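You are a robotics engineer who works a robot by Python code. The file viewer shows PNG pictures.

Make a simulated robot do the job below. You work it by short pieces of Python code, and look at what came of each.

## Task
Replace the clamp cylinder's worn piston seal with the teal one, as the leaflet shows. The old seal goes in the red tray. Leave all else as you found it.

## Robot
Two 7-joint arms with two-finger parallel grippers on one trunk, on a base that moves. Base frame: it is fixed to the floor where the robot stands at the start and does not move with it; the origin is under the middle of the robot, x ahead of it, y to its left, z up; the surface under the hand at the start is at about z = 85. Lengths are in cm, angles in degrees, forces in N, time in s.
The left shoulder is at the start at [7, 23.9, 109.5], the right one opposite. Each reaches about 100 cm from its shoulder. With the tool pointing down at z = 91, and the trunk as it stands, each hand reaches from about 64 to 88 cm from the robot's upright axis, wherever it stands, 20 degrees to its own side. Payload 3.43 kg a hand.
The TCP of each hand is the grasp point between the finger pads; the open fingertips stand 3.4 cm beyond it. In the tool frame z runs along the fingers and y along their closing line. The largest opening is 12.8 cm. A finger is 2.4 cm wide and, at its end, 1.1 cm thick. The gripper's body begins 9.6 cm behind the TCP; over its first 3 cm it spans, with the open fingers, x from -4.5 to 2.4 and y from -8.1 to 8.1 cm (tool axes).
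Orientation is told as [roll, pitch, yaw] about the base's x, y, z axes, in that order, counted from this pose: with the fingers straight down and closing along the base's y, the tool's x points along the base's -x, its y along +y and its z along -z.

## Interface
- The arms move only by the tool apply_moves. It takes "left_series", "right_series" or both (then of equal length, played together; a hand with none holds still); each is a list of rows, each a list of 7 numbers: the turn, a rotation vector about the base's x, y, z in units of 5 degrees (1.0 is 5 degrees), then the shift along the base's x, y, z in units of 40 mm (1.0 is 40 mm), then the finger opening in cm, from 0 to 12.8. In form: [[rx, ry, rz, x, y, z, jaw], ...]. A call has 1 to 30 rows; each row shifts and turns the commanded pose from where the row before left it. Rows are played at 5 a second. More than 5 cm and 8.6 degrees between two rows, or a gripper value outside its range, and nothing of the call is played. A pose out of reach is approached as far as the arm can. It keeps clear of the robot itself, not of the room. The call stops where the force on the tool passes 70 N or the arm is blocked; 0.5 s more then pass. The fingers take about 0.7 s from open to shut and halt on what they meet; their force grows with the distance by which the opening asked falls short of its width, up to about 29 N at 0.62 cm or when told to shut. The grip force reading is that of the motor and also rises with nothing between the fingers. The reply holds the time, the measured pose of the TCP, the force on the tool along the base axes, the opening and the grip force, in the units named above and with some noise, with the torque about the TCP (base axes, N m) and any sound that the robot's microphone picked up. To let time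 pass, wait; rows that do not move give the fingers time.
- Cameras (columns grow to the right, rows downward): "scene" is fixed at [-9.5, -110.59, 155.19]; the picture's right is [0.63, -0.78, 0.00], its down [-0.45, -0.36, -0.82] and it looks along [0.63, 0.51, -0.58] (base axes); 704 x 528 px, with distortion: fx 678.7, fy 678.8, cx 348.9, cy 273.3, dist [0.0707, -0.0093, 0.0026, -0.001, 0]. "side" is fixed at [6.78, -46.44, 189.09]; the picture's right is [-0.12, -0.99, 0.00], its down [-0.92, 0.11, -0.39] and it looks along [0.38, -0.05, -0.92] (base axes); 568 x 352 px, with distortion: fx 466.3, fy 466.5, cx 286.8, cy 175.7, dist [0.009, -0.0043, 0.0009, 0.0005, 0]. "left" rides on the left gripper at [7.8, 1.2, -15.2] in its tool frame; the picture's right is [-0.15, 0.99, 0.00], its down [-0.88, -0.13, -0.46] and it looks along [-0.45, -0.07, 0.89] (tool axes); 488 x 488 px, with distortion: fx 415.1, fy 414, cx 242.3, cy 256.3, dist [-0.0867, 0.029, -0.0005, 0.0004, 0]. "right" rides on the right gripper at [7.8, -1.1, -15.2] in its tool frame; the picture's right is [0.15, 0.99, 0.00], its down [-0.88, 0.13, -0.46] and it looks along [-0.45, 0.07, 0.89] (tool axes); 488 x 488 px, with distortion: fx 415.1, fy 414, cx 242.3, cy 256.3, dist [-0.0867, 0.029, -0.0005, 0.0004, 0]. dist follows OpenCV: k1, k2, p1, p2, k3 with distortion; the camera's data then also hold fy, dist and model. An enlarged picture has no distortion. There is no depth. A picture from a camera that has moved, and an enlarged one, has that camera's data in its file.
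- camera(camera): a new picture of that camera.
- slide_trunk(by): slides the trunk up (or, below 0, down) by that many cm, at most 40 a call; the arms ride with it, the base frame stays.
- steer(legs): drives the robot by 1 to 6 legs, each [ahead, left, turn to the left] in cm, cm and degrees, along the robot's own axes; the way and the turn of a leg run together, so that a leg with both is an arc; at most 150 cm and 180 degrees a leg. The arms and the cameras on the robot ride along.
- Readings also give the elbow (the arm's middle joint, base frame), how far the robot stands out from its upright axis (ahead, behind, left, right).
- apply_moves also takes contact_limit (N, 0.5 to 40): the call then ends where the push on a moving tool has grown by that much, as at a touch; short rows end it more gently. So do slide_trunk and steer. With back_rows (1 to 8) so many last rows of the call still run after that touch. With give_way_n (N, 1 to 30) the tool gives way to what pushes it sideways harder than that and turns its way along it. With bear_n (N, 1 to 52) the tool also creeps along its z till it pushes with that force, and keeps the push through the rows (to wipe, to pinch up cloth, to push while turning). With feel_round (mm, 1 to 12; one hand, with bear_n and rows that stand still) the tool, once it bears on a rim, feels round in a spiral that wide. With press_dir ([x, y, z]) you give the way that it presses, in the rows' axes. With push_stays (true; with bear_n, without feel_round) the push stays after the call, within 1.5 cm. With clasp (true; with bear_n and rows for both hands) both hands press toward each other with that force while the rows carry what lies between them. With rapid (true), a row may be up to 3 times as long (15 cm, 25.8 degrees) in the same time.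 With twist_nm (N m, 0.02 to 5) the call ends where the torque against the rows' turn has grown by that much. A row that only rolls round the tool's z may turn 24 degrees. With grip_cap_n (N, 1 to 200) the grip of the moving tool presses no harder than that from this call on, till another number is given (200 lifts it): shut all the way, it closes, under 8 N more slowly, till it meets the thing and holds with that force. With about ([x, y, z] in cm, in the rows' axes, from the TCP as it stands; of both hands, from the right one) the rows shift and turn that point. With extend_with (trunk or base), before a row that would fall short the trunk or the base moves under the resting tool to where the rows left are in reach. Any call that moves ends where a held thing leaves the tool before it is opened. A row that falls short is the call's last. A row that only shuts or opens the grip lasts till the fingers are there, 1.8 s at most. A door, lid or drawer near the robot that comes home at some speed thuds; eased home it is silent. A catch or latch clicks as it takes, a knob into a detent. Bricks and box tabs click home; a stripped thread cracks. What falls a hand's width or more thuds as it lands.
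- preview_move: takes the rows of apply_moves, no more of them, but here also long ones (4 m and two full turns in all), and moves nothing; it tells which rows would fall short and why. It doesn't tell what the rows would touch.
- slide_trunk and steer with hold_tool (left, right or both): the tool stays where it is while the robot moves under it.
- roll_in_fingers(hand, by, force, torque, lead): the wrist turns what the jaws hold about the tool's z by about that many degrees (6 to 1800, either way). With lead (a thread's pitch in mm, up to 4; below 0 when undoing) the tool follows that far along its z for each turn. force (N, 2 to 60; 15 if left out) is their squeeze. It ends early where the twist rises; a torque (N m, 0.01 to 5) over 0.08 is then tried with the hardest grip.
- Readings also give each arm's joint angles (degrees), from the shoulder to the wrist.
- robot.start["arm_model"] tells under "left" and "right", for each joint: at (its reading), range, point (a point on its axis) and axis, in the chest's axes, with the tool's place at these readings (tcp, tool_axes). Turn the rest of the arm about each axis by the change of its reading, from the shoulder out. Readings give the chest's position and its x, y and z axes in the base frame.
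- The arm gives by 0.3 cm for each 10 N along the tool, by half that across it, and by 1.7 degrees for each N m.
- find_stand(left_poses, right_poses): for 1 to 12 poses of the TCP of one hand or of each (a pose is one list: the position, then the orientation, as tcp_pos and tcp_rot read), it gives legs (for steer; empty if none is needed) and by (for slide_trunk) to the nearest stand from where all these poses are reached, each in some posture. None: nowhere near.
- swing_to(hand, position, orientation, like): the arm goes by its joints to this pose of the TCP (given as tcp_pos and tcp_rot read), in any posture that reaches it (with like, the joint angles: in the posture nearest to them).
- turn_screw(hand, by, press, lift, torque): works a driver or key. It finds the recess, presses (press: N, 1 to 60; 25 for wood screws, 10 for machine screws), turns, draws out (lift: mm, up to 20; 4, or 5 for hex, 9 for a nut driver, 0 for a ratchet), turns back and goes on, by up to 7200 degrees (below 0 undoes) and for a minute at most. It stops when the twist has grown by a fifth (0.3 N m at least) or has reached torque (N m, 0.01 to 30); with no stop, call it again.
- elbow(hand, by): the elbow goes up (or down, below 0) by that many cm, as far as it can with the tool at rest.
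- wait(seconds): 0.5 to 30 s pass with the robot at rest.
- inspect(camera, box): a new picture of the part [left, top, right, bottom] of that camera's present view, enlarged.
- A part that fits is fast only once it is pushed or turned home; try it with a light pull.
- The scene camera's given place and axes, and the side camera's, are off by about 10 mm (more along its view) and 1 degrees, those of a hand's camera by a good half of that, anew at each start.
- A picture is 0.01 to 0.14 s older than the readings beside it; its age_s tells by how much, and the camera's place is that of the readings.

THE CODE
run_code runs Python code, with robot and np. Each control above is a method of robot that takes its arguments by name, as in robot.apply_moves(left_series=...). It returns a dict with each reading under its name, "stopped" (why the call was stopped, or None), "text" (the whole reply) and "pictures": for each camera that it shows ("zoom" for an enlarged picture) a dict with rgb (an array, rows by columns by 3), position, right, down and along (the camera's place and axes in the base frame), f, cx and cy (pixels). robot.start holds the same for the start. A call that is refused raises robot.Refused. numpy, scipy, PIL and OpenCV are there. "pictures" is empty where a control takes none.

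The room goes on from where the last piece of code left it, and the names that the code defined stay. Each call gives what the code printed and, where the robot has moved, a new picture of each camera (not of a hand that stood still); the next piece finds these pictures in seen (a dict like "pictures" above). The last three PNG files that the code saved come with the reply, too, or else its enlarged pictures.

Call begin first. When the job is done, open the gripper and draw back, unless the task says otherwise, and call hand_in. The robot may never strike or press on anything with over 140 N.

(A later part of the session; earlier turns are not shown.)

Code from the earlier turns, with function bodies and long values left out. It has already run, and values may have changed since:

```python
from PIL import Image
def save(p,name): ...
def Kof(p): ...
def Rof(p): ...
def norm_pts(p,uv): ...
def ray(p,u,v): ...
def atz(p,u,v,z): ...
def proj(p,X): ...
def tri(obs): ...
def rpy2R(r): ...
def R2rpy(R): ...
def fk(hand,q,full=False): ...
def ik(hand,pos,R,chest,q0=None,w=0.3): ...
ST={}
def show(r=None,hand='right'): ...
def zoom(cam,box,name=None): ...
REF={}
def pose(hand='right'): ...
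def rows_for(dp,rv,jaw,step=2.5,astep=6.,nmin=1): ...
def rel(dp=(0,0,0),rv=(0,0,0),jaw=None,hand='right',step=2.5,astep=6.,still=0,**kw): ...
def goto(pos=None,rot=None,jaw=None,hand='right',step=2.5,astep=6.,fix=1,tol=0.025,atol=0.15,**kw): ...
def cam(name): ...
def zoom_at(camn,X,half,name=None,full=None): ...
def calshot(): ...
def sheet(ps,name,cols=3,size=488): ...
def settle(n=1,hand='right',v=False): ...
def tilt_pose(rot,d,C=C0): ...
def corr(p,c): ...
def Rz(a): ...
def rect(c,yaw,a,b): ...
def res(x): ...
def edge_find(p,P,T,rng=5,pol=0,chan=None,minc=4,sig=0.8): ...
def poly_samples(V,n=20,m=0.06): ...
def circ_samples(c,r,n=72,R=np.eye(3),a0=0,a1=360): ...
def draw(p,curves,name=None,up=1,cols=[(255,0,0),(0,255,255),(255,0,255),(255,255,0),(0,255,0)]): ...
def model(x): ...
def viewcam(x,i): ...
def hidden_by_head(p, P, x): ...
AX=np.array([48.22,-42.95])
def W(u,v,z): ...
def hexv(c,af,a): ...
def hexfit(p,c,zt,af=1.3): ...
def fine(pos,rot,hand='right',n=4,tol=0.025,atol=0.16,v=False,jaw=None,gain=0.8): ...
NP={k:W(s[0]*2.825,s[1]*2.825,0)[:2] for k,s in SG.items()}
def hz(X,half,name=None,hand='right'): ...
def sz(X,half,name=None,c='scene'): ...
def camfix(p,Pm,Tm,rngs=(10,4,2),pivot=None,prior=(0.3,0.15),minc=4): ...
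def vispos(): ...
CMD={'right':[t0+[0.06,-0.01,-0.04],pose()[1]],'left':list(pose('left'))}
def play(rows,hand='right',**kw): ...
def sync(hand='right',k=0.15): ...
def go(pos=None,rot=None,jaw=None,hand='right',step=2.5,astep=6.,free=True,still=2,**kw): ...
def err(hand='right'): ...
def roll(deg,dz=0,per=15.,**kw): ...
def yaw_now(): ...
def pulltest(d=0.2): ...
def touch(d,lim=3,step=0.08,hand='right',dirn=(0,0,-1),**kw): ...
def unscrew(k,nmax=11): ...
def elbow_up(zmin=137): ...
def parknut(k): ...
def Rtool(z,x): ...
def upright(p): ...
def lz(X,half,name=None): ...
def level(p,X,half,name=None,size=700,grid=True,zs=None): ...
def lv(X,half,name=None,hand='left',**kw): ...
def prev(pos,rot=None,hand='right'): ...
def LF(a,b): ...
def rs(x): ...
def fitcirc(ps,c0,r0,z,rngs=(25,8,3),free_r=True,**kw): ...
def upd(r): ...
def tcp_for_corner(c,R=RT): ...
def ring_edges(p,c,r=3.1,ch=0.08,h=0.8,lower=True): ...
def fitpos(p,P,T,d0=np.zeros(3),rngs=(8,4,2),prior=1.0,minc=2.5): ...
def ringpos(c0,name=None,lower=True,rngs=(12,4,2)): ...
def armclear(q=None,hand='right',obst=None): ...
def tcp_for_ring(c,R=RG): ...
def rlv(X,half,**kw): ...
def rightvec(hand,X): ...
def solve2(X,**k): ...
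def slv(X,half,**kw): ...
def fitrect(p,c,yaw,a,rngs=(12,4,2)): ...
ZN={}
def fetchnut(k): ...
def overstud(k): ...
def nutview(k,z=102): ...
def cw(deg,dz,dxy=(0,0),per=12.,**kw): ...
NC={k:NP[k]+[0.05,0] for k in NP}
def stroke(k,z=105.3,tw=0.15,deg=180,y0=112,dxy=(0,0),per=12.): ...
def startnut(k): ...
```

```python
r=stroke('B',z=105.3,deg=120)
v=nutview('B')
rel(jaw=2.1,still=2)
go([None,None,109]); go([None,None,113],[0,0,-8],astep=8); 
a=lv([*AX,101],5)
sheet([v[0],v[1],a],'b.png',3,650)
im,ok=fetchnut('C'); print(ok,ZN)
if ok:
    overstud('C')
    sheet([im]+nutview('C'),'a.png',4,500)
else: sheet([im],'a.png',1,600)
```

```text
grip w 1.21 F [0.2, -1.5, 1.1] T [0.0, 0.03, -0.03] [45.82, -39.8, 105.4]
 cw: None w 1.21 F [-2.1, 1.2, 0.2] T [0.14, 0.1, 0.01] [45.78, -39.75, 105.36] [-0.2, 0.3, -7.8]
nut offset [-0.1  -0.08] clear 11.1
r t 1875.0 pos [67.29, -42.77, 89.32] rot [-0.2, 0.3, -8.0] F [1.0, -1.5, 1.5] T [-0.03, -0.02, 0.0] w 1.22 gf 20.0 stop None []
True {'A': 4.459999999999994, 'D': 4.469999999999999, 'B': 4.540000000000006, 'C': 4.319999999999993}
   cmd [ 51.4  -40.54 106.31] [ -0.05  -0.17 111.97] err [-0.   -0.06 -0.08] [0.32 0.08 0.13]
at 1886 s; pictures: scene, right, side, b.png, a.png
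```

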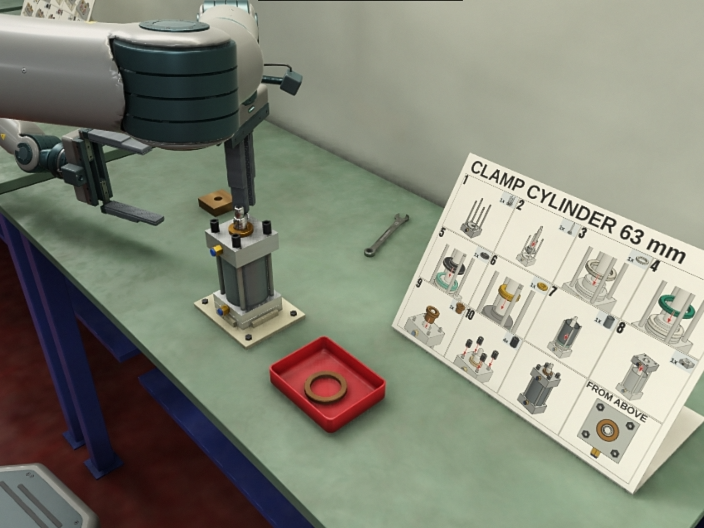

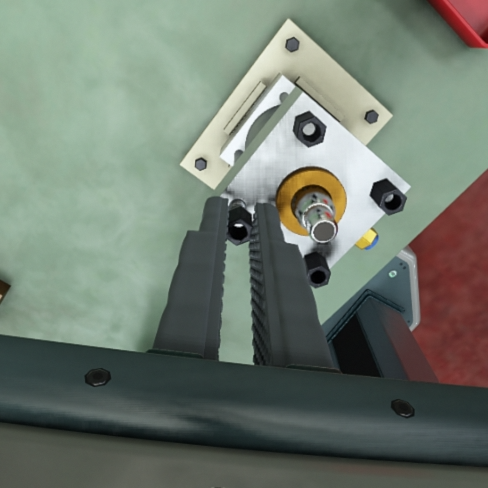

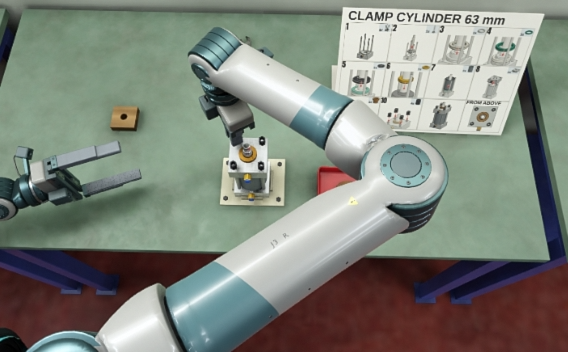

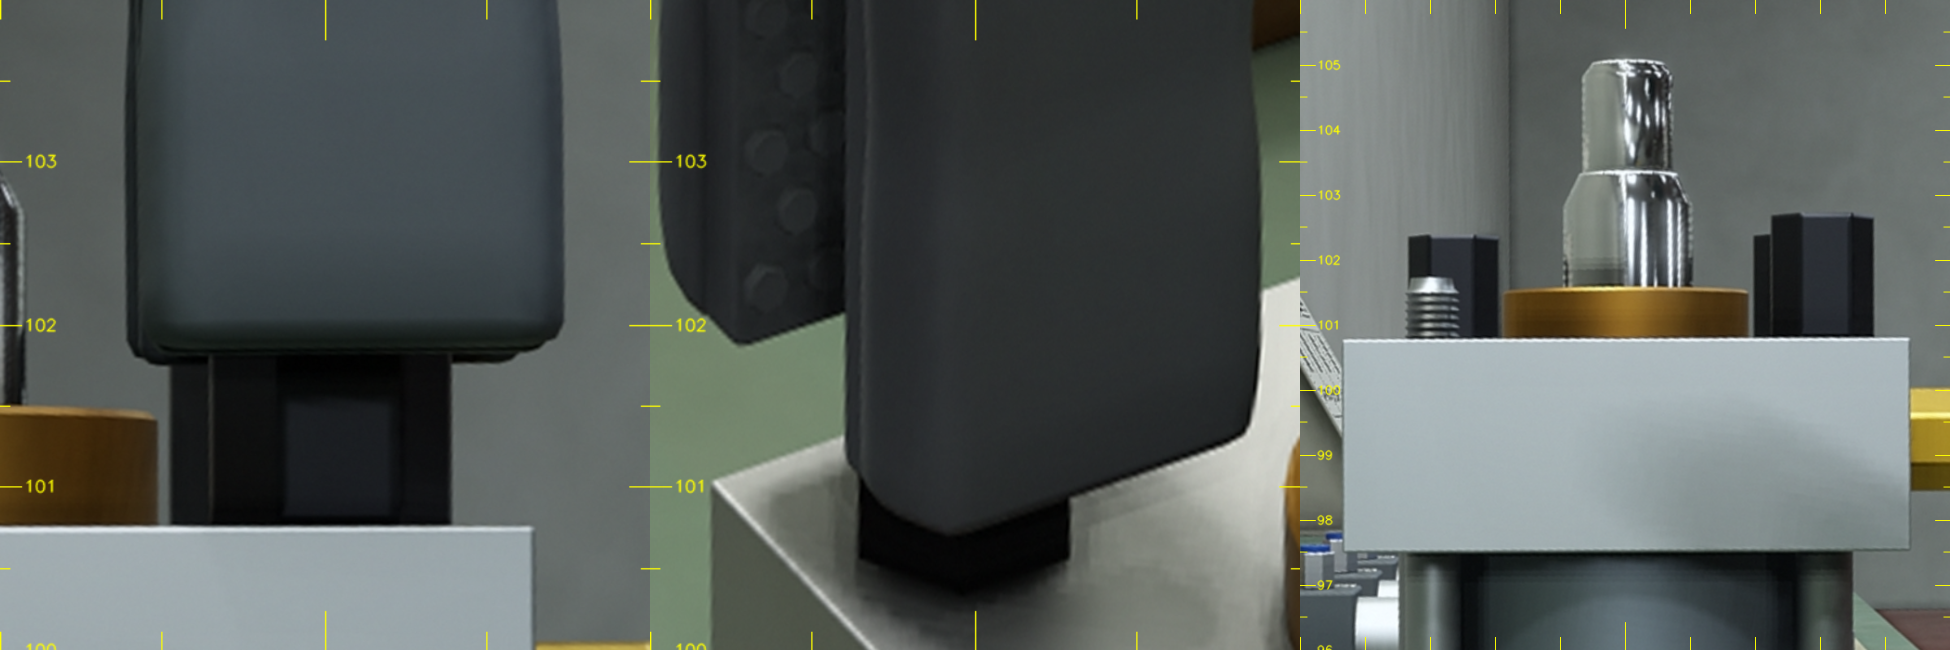

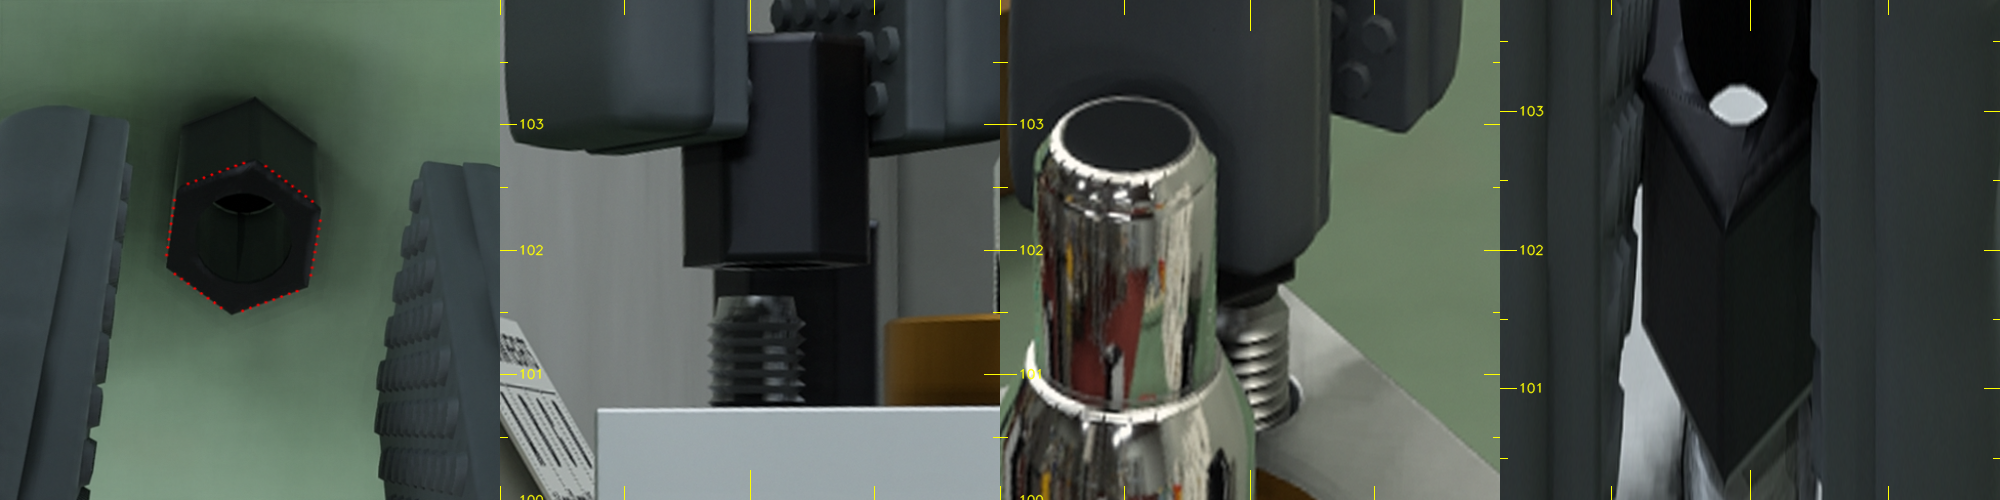

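```python
d=solve2([*NP['C'],102],left=-0.16,scene=0.21,right=0.13); print(d)
rel(np.array(d)+[0,0,-0.05],still=3); err()
sheet(nutview('C'),'a.png',3,500)
```

```text
[ 0.18 -0.09  0.  ]
   cmd [ 51.58 -40.63 106.26] [ -0.05  -0.17 111.97] err [0.01 0.01 0.  ] [0.32 0.08 0.13]
at 1887 s; pictures: scene, side, a.png
```

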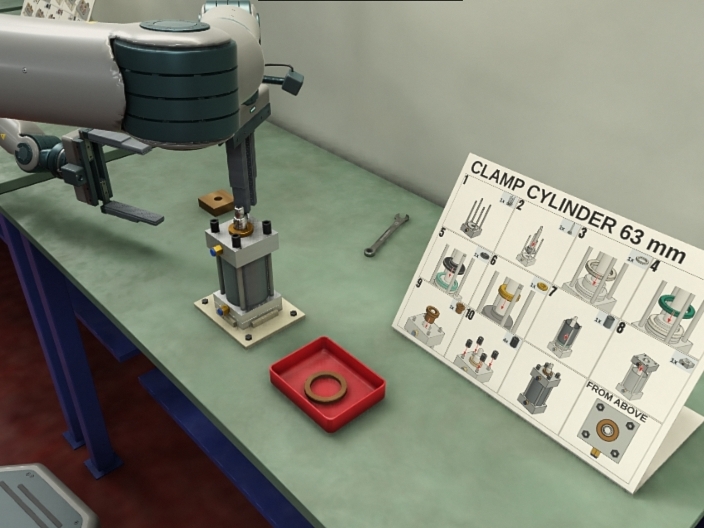

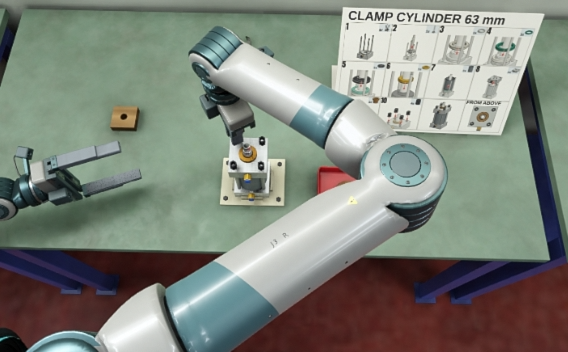

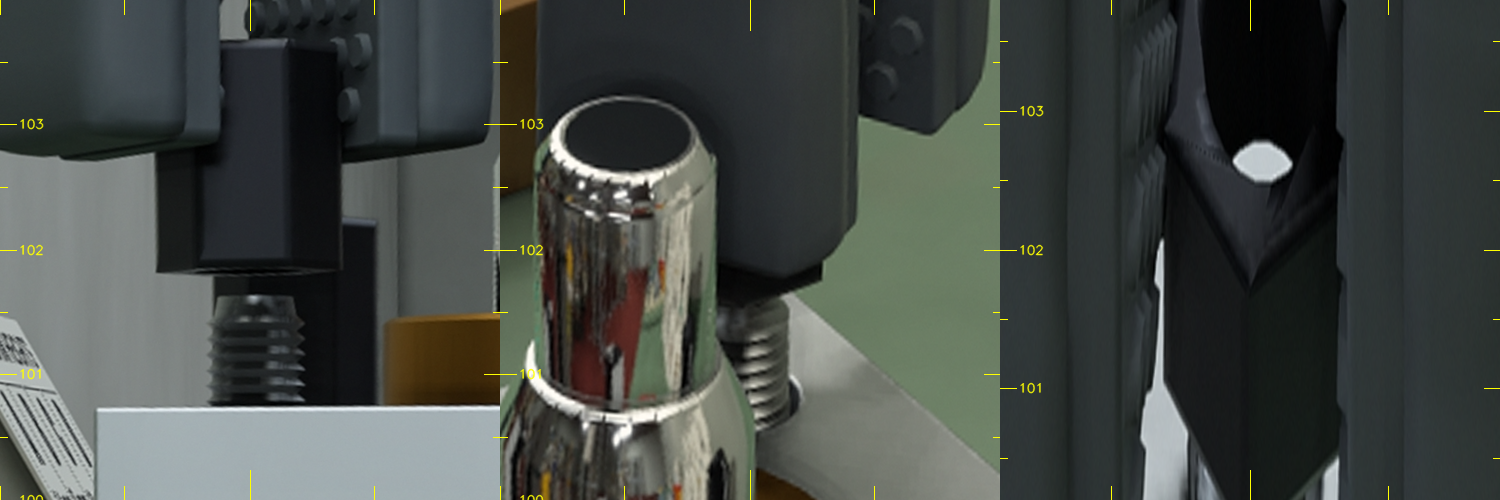

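```python
rel(solve2([*NP['C'],102],left=0.056,scene=-0.01,right=0),still=1)
print(startnut('C'))
sheet(nutview('C'),'a.png',3,500)
```

```text
STOPPED: stopped in row 8 (right hand): the force on the tool changed by as much as was asked; the commanded pose now lies on the row's line, as far along as the tool got
r t 1889.6 pos [51.55, -40.64, 106.06] rot [0.1, -0.4, 112.0] F [-1.4, -0.6, 0.6] T [0.0, 0.09, -0.01] w 1.22 gf 20.5 stop stopped in row 8 (right hand): the force on the tool changed by as much as was asked; the commanded pose now lies on the row's line, as far along as the tool got []
nut bottom 101.74000000000001
False
at 1890 s; pictures: scene, side, a.png
```

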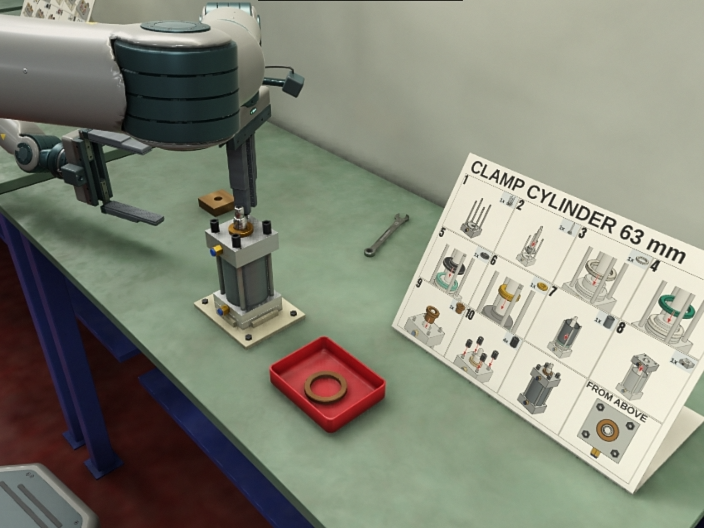

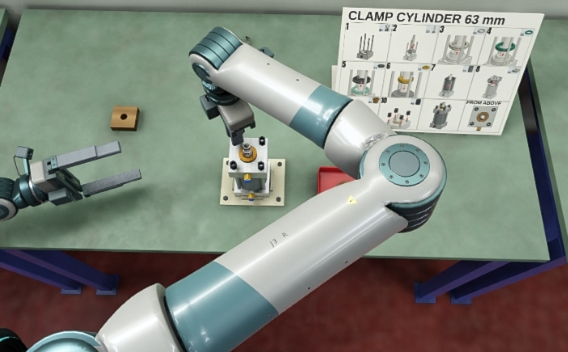

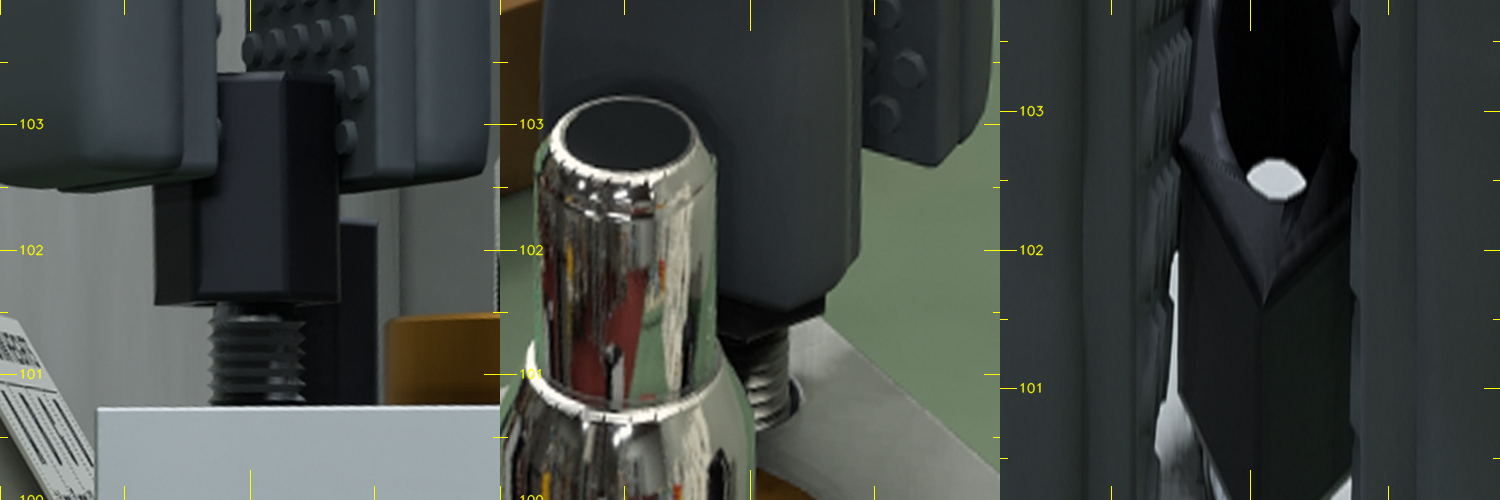

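```python
rel(solve2([*NP['C'],102],left=0.09,scene=-0.04),still=2); show()
print(startnut('C'))
sheet(nutview('C'),'a.png',3,500)
```

```text
r t 1890.2 pos [51.58, -40.75, 105.94] rot [0.0, -0.4, 112.0] F [0.4, -0.4, -0.2] T [-0.02, 0.01, -0.03] w 1.22 gf 20.3 stop None []
STOPPED: stopped in row 7 (right hand): the force on the tool changed by as much as was asked; the commanded pose now lies on the row's line, as far along as the tool got
r t 1892.2 pos [51.59, -40.71, 105.67] rot [0.0, -0.4, 112.0] F [0.5, -0.2, -0.8] T [-0.05, 0.0, -0.02] w 1.22 gf 20.0 stop stopped in row 7 (right hand): the force on the tool changed by as much as was asked; the commanded pose now lies on the row's line, as far along as the tool got []
nut bottom 101.35000000000001
False
at 1892 s; pictures: scene, right, side, a.png
```

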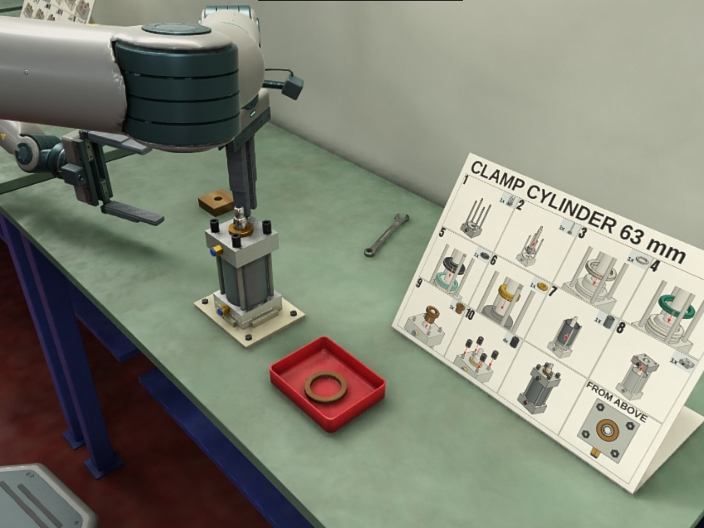

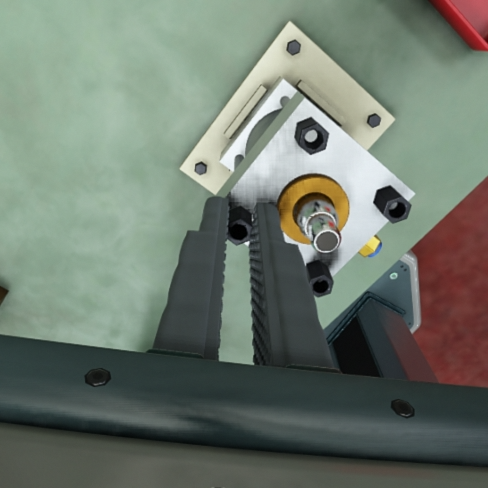

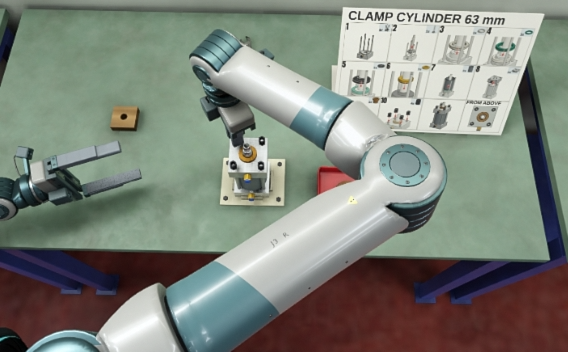

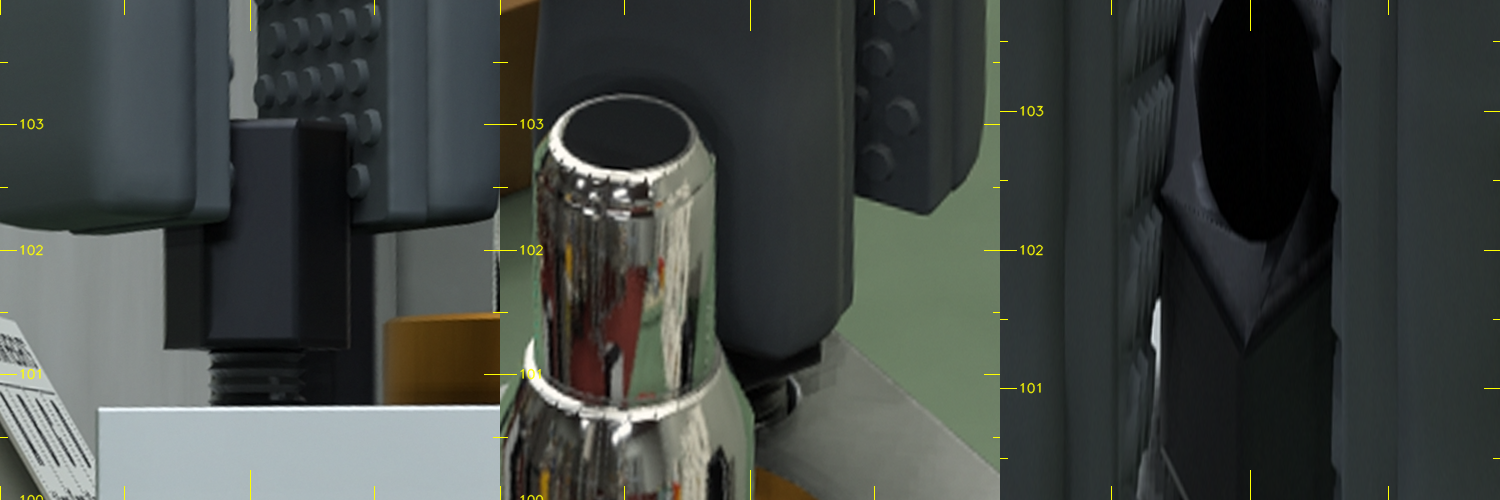

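```python
rel([0,0,-0.15],still=3); show()
r=cw(180,-0.0625,NC['C']-CMD['right'][0][:2],twist_nm=0.15); show()
f=pulltest(0.3); rel([0,0,-0.3],still=2); show()
sheet(nutview('C'),'a.png',3,500)
```

```text
r t 1893.1 pos [51.59, -40.71, 105.67] rot [0.0, -0.4, 112.0] F [-0.1, -2.4, 2.9] T [-0.04, 0.03, 0.02] w 1.22 gf 20.1 stop None []
r t 1896.8 pos [51.4, -40.36, 105.47] rot [-0.2, 0.2, -67.8] F [-0.7, 4.3, 1.8] T [0.2, 0.1, -0.01] w 1.22 gf 20.1 stop None []
   pull: F 1.8 -> -6.8, z 105.47 -> 105.57
r t 1898.6 pos [51.38, -40.34, 105.56] rot [-0.3, 0.0, -67.9] F [-0.2, 4.0, 2.5] T [0.1, 0.12, 0.06] w 1.22 gf 20.0 stop None []
at 1899 s; pictures: scene, right, side, a.png
```

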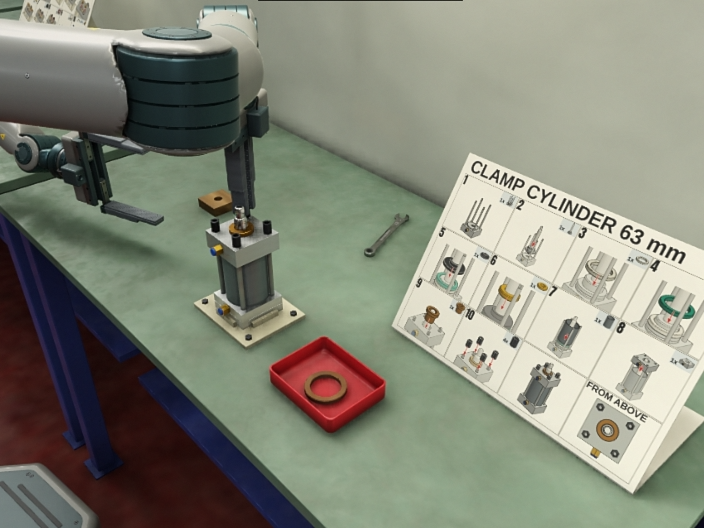

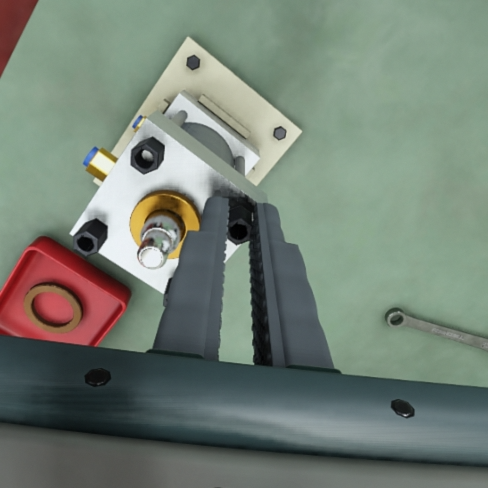

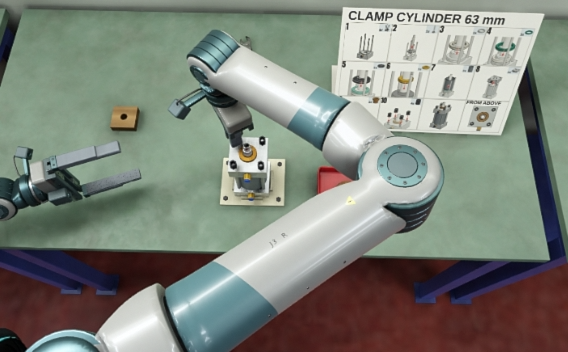

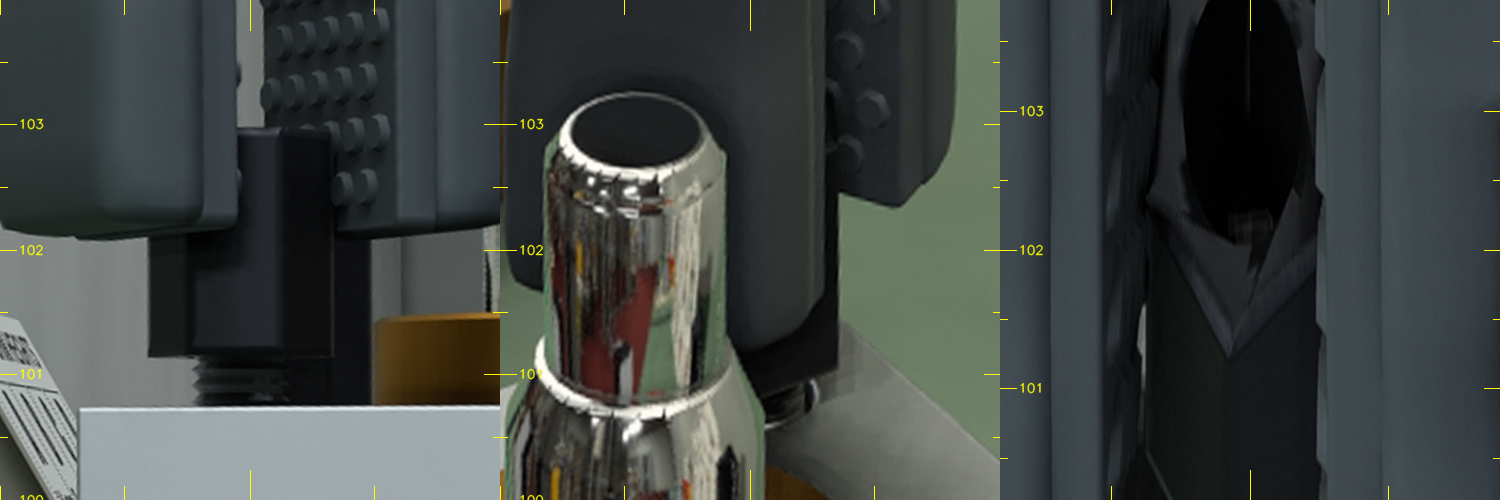

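```python
for i in range(6):
    r=stroke('C',z=105.3)
    if r['stopped']: break
sheet(nutview('C'),'a.png',3,500)
```

```text
grip w 1.22 F [3.1, 1.4, 0.8] T [0.01, -0.03, 0.02] [51.58, -40.51, 105.39]
 cw: None w 1.22 F [2.3, 0.1, 1.2] T [-0.05, -0.07, 0.0] [51.43, -40.48, 105.14] [0.0, 0.0, -67.9]
 grip w 1.27 F [2.7, 0.7, 0.2] T [0.03, -0.04, -0.01] [51.52, -40.57, 105.35]
 cw: None w 1.27 F [1.9, 3.2, -0.7] T [-0.03, -0.03, 0.04] [51.54, -40.55, 105.28] [0.0, 0.3, -67.6]
 grip w 1.23 F [0.3, -1.5, 0.6] T [-0.04, -0.08, 0.0] [51.39, -40.55, 105.41]
 cw: None w 1.23 F [2.7, -0.8, 0.1] T [-0.06, -0.05, 0.02] [51.46, -40.68, 105.28] [-0.1, 0.0, -67.9]
 grip w 1.23 F [-1.8, 0.9, 1.0] T [-0.03, -0.06, 0.01] [51.42, -40.52, 105.21]
 cw: None w 1.23 F [2.5, -0.8, -0.2] T [-0.01, -0.04, -0.02] [51.39, -40.65, 105.21] [-0.2, 0.0, -68.1]
 grip w 1.22 F [-0.1, -0.9, -0.3] T [-0.03, -0.07, -0.01] [51.4, -40.49, 105.22]
 cw: None w 1.22 F [-0.7, -2.9, 0.3] T [-0.04, -0.01, -0.01] [51.49, -40.57, 105.18] [0.0, 0.2, -68.0]
 grip w 1.22 F [1.6, -1.3, -0.3] T [-0.01, -0.03, -0.02] [51.44, -40.47, 105.35]
 cw: None w 1.22 F [-0.3, 2.3, 0.6] T [-0.01, 0.0, 0.0] [51.4, -40.53, 105.28] [0.0, 0.4, -68.1]
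at 1958 s; pictures: scene, right, side, a.png
```

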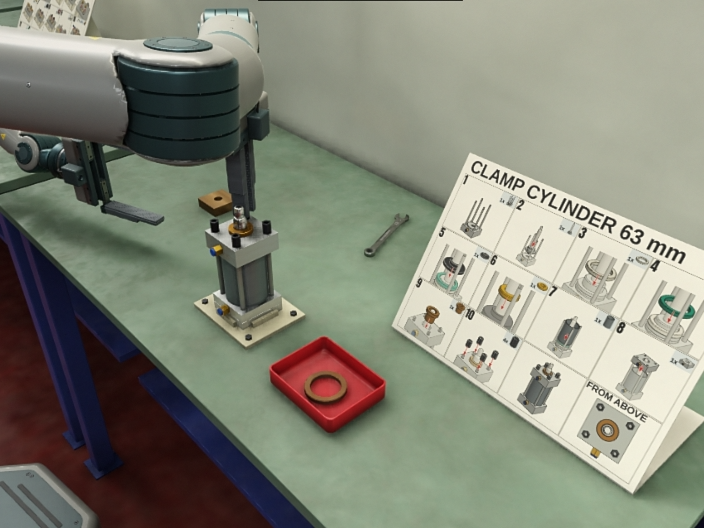

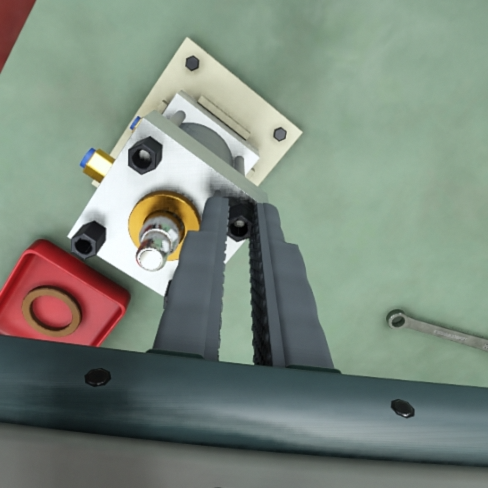

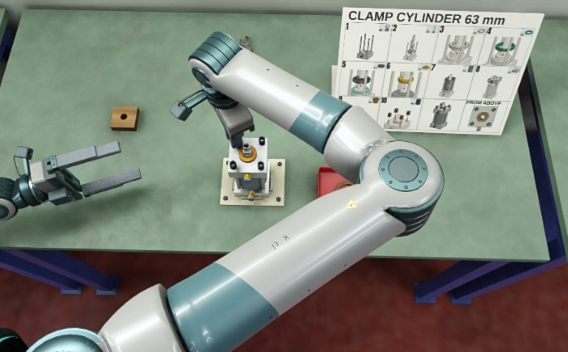

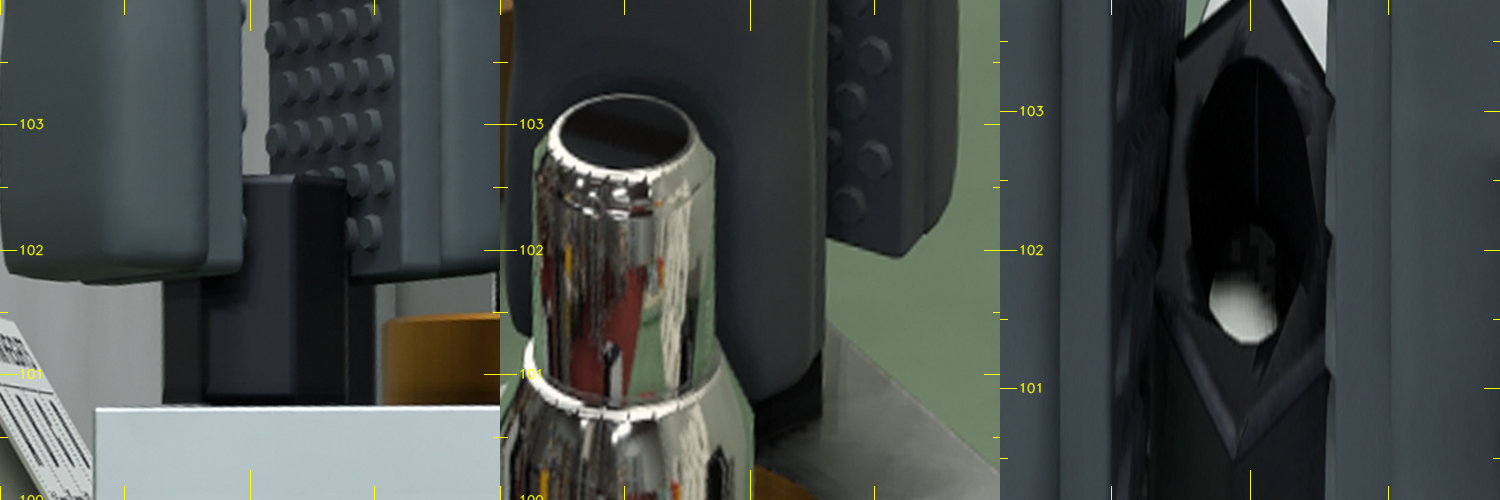

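```python
r=stroke('C',z=105.25,deg=108)
for i in range(14):
    r=cw(6,-0.002,per=6,twist_nm=0.15); print(ST['right_tcp_rot'][2],ST['right_torque'],ST['right_grip_width'],r['stopped'])
    if r['stopped'] or ST['right_torque'][2]>0.12: break
a=lv([*AX,101],5)
z=zoom('scene',[435,325,580,430])
Image.fromarray(z['rgb'] if isinstance(z,dict) else z).save('b.png')
sheet([REF['lv_top'],a],'a.png',2,800)
```

```text
grip w 1.22 F [0.5, -2.1, 0.8] T [-0.06, -0.04, -0.04] [51.53, -40.57, 105.3]
 cw: None w 1.22 F [0.9, -2.1, 0.1] T [0.0, -0.04, 0.02] [51.55, -40.57, 105.27] [0.0, 0.1, 4.2]
-2.0 [-0.07, -0.03, 0.0] 1.22 None
-7.8 [-0.03, -0.06, 0.04] 1.22 None
-13.9 [-0.01, -0.07, 0.02] 1.22 None
-19.9 [-0.02, 0.01, 0.04] 1.22 None
-25.9 [-0.02, -0.01, 0.07] 1.22 None
-32.0 [-0.03, 0.0, 0.07] 1.22 None
-37.7 [-0.04, -0.01, 0.08] 1.22 None
-43.6 [-0.08, 0.02, 0.07] 1.22 None
-49.5 [-0.04, -0.03, 0.11] 1.22 None
-55.6 [-0.03, -0.04, 0.07] 1.22 None
-61.7 [-0.04, -0.02, 0.09] 1.22 None
-67.8 [-0.04, -0.01, 0.1] 1.23 None
-73.8 [-0.04, 0.02, 0.09] 1.23 None
-79.7 [-0.06, 0.0, 0.05] 1.23 None
at 1980 s; pictures: scene, right, side, b.png, a.png
```

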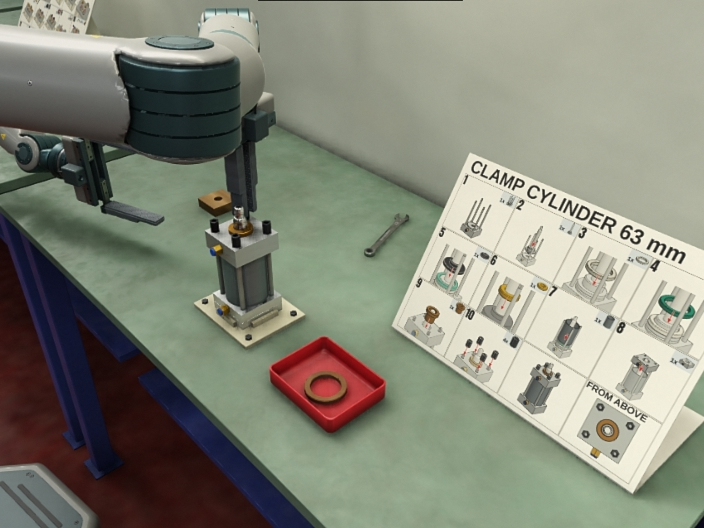

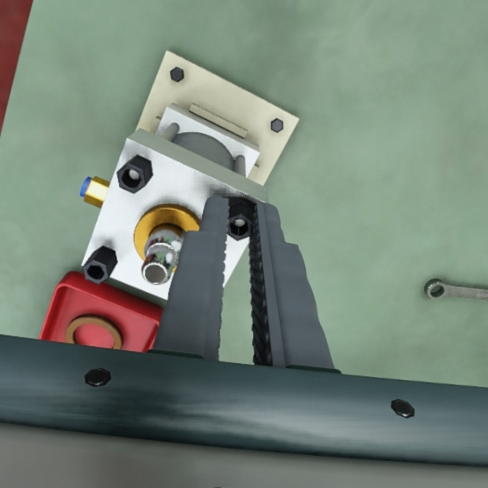

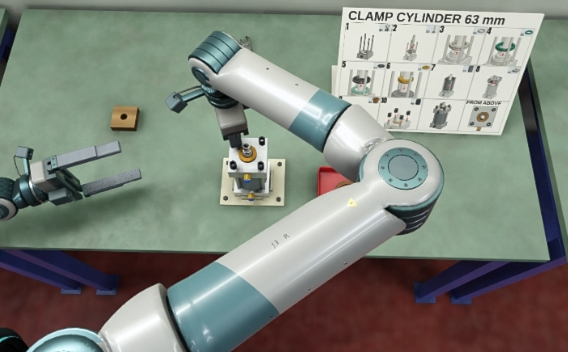

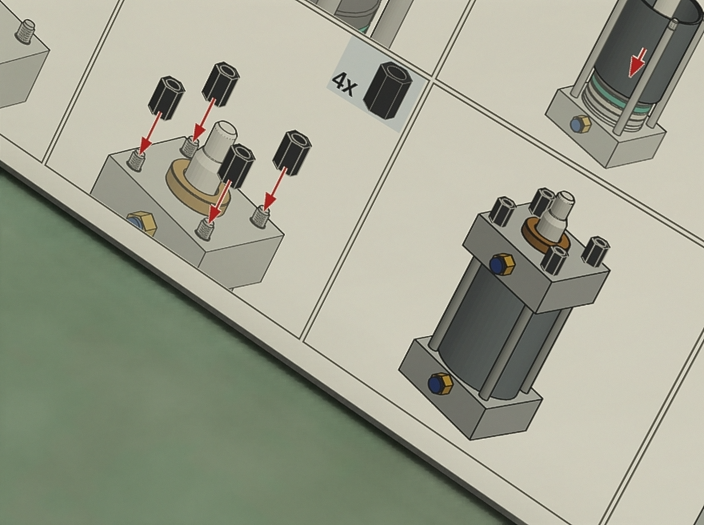

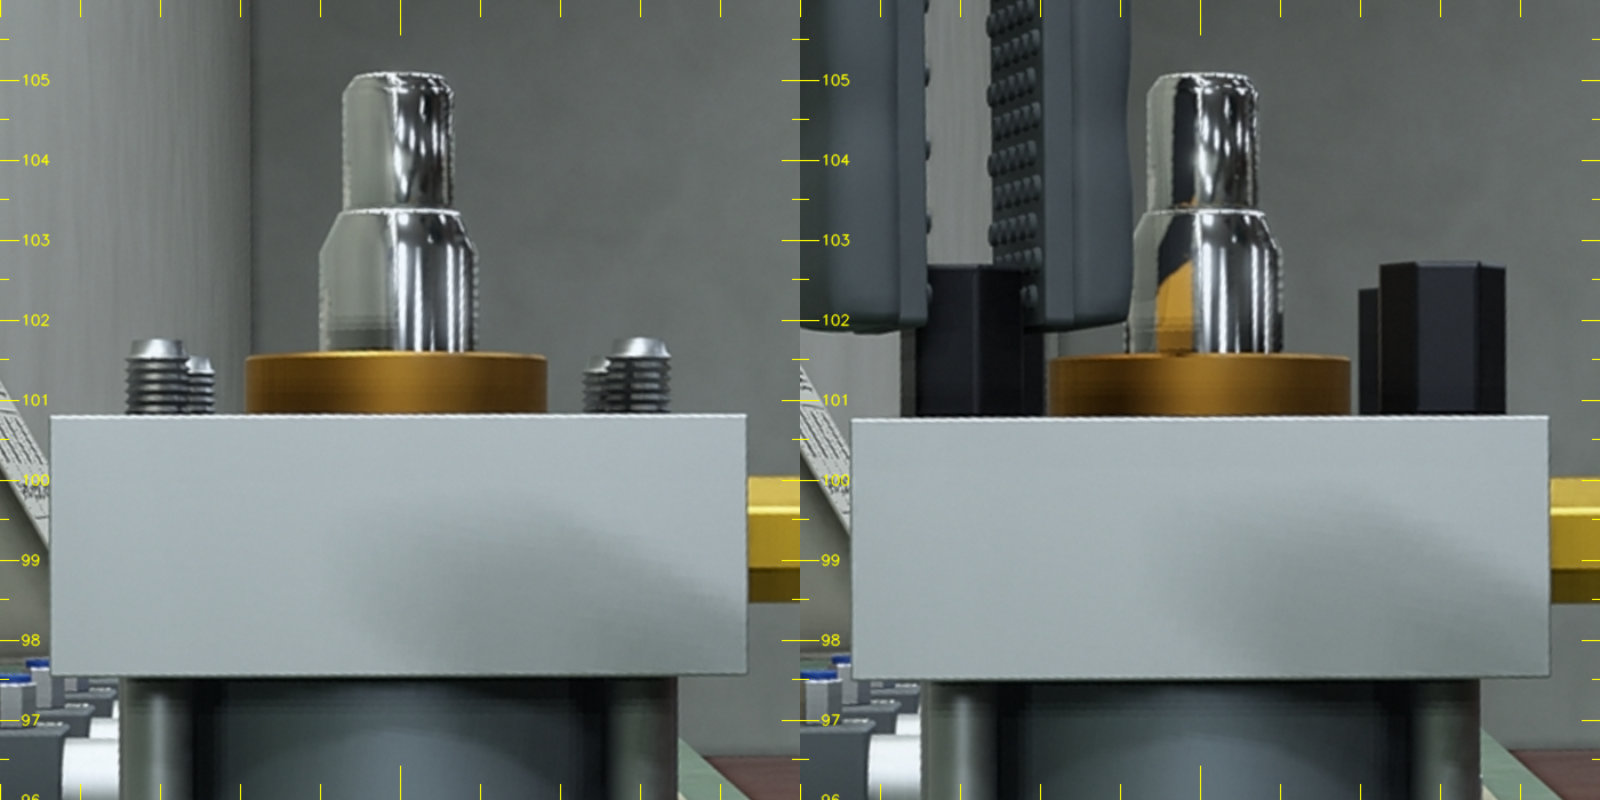

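```python
GY={'C':ST['right_tcp_rot'][2]+180,'A':112.,'B':112.,'D':112.}
def tonut(k,z=105.25):
    rel(jaw=2.1,still=2); go([None,None,109.8])
    y=GY[k]
    while y<75: y+=60
    while y>135: y-=60
    d=y-ST['right_tcp_rot'][2]
    if abs(d)>20: roll(d)
    go([*NC[k],109.8],[0,0,y]); sync(k=0.5); go([*NC[k],107]); r=go([*NC[k],z],[0,0,y],step=0.4,contact_limit=5)
    if r['stopped']: return False
    rel(jaw=0,still=3); print(k,'grip',ST['right_grip_width'],ST['right_contact_force'],ST['right_torque'],ST['right_tcp_rot'])
    return abs(ST['right_grip_width']-1.24)<0.06
for k in 'ABD':
    if not tonut(k): print('bad',k); break
    r=cw(72,-0.025,per=6,twist_nm=0.2); GY[k]=ST['right_tcp_rot'][2]; print(k,GY[k],ST['right_torque'],ST['right_grip_width'],r['stopped'])
a=lv([*AX,101],5)
sheet([REF['lv_top'],a],'a.png',2,800)
```

```text
A grip 1.25 [0.8, -0.4, 0.2] [-0.01, 0.01, 0.0] [0.0, 0.0, 111.9]
STOPPED: stopped in row 13 (right hand): the torque grew by the amount asked; the commanded pose is now the measured one
A 40.8 [0.0, 0.03, 0.01] 1.26 stopped in row 13 (right hand): the torque grew by the amount asked; the commanded pose is now the measured one
B grip 1.23 [0.5, -2.3, 0.2] [0.0, 0.0, 0.0] [0.0, 0.3, 111.9]
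B 40.2 [0.02, -0.02, 0.04] 1.24 None
D grip 1.25 [-0.4, -2.1, 1.7] [-0.06, -0.04, 0.01] [0.0, 0.3, 111.9]
D 39.9 [-0.12, 0.03, 0.07] 1.26 None
at 2026 s; pictures: scene, right, side, a.png
```

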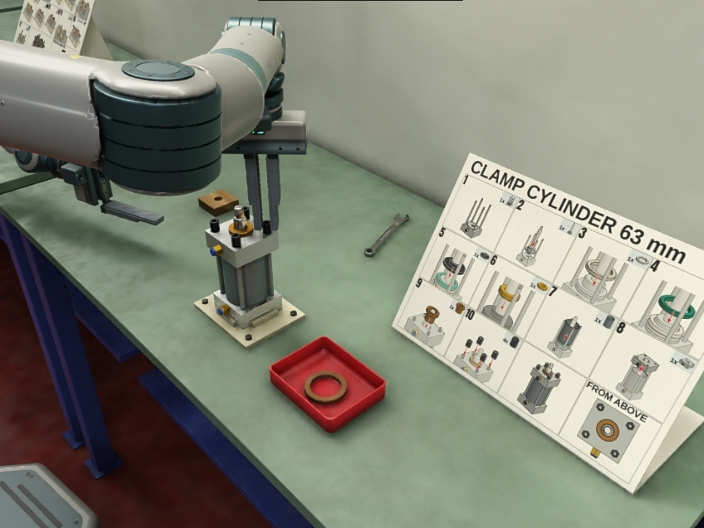

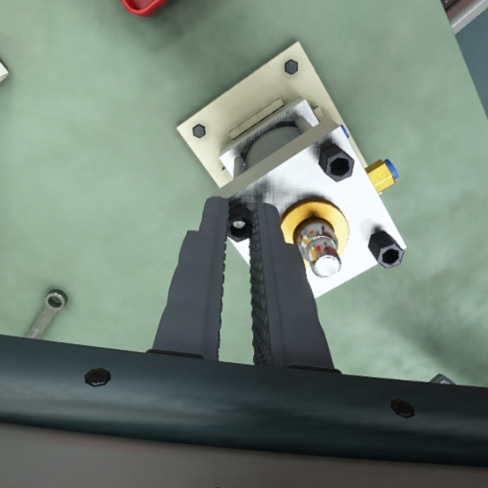

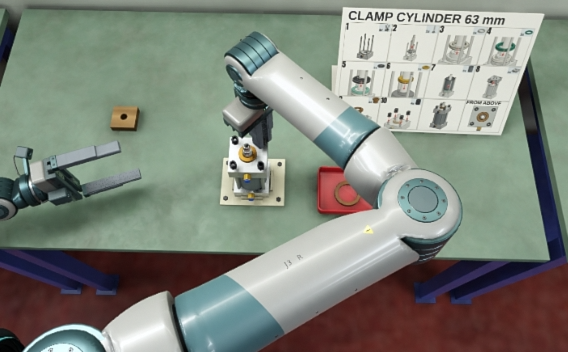

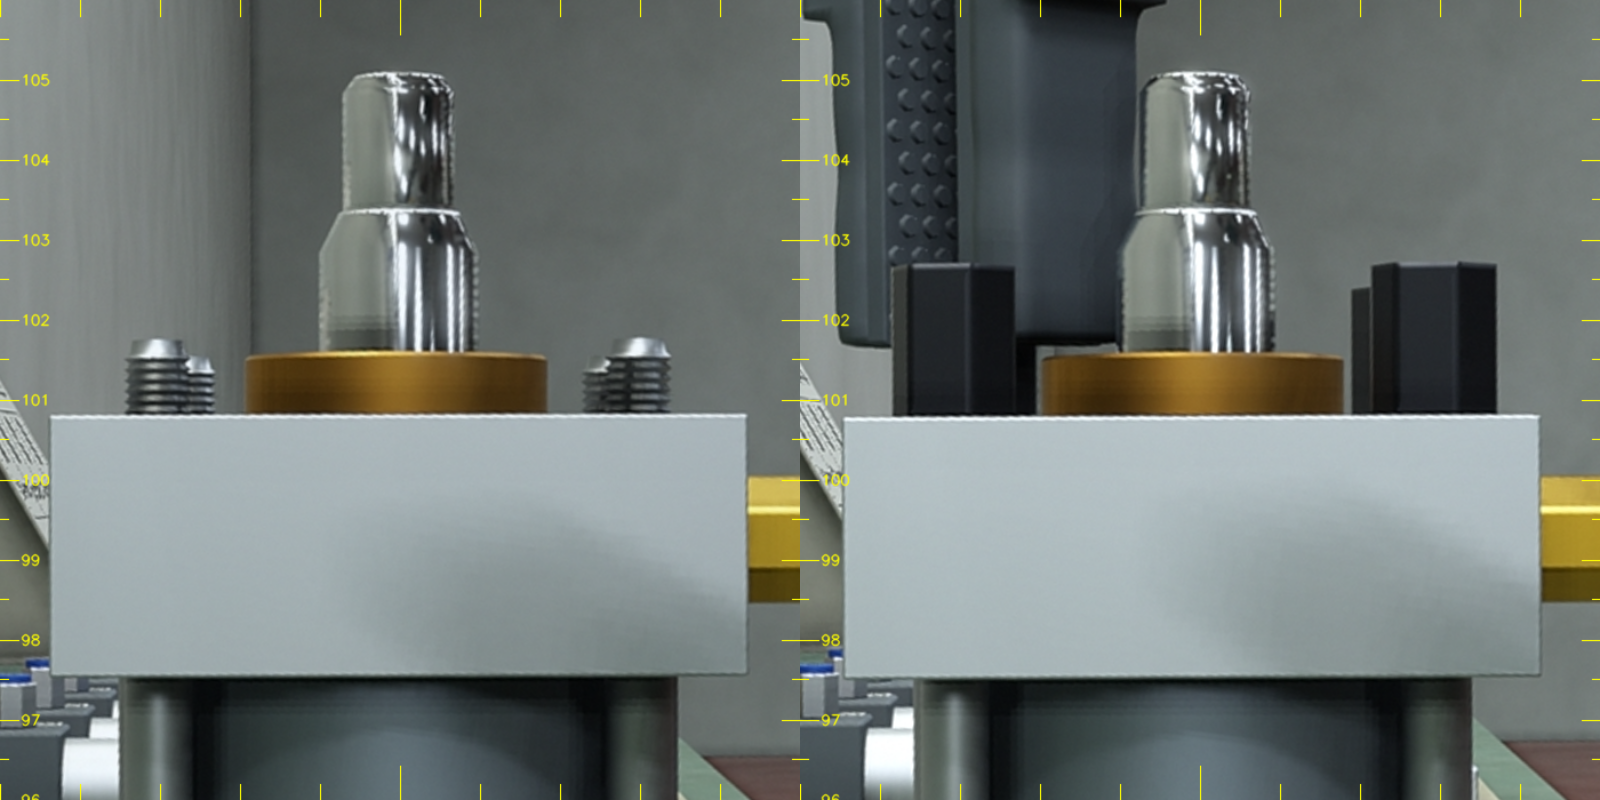

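```python
def snug(k,T=0.25,n=25,st=4):
    w0=ST['right_grip_width']
    for i in range(n):
        r=cw(st,-0.125*st/360,per=st); t=ST['right_torque'][2]
        print('  %s yaw %.1f Tz %.2f w %.2f'%(k,ST['right_tcp_rot'][2],t,ST['right_grip_width']),ST['right_contact_force'],r['stopped'] or '', r.get('sound',''))
        if r['stopped'] or t>=T or ST['right_grip_width']>w0+0.06: break
    GY[k]=ST['right_tcp_rot'][2]
snug('D',T=0.2)
sheet(nutview('D'),'a.png',3,500)
```

```text
D yaw 36.3 Tz 0.12 w 1.26 [-3.0, -2.0, 2.5]  
  D yaw 32.1 Tz 0.12 w 1.24 [-3.4, -2.8, 0.9]  
  D yaw 28.1 Tz 0.11 w 1.24 [-2.9, -2.0, 1.1]  
  D yaw 24.4 Tz 0.12 w 1.24 [-3.0, -1.2, 1.4]  
  D yaw 20.1 Tz 0.13 w 1.25 [-3.8, -2.4, 1.9]  
  D yaw 16.1 Tz 0.14 w 1.27 [-2.3, -1.9, 0.9]  
  D yaw 12.0 Tz 0.17 w 1.31 [-3.1, -1.7, 1.0]  
  D yaw 8.2 Tz 0.14 w 1.30 [-1.1, -0.6, 0.9]  
  D yaw 4.3 Tz 0.12 w 1.34 [-1.0, 0.4, 0.6]
at 2034 s; pictures: scene, right, side, a.png
```

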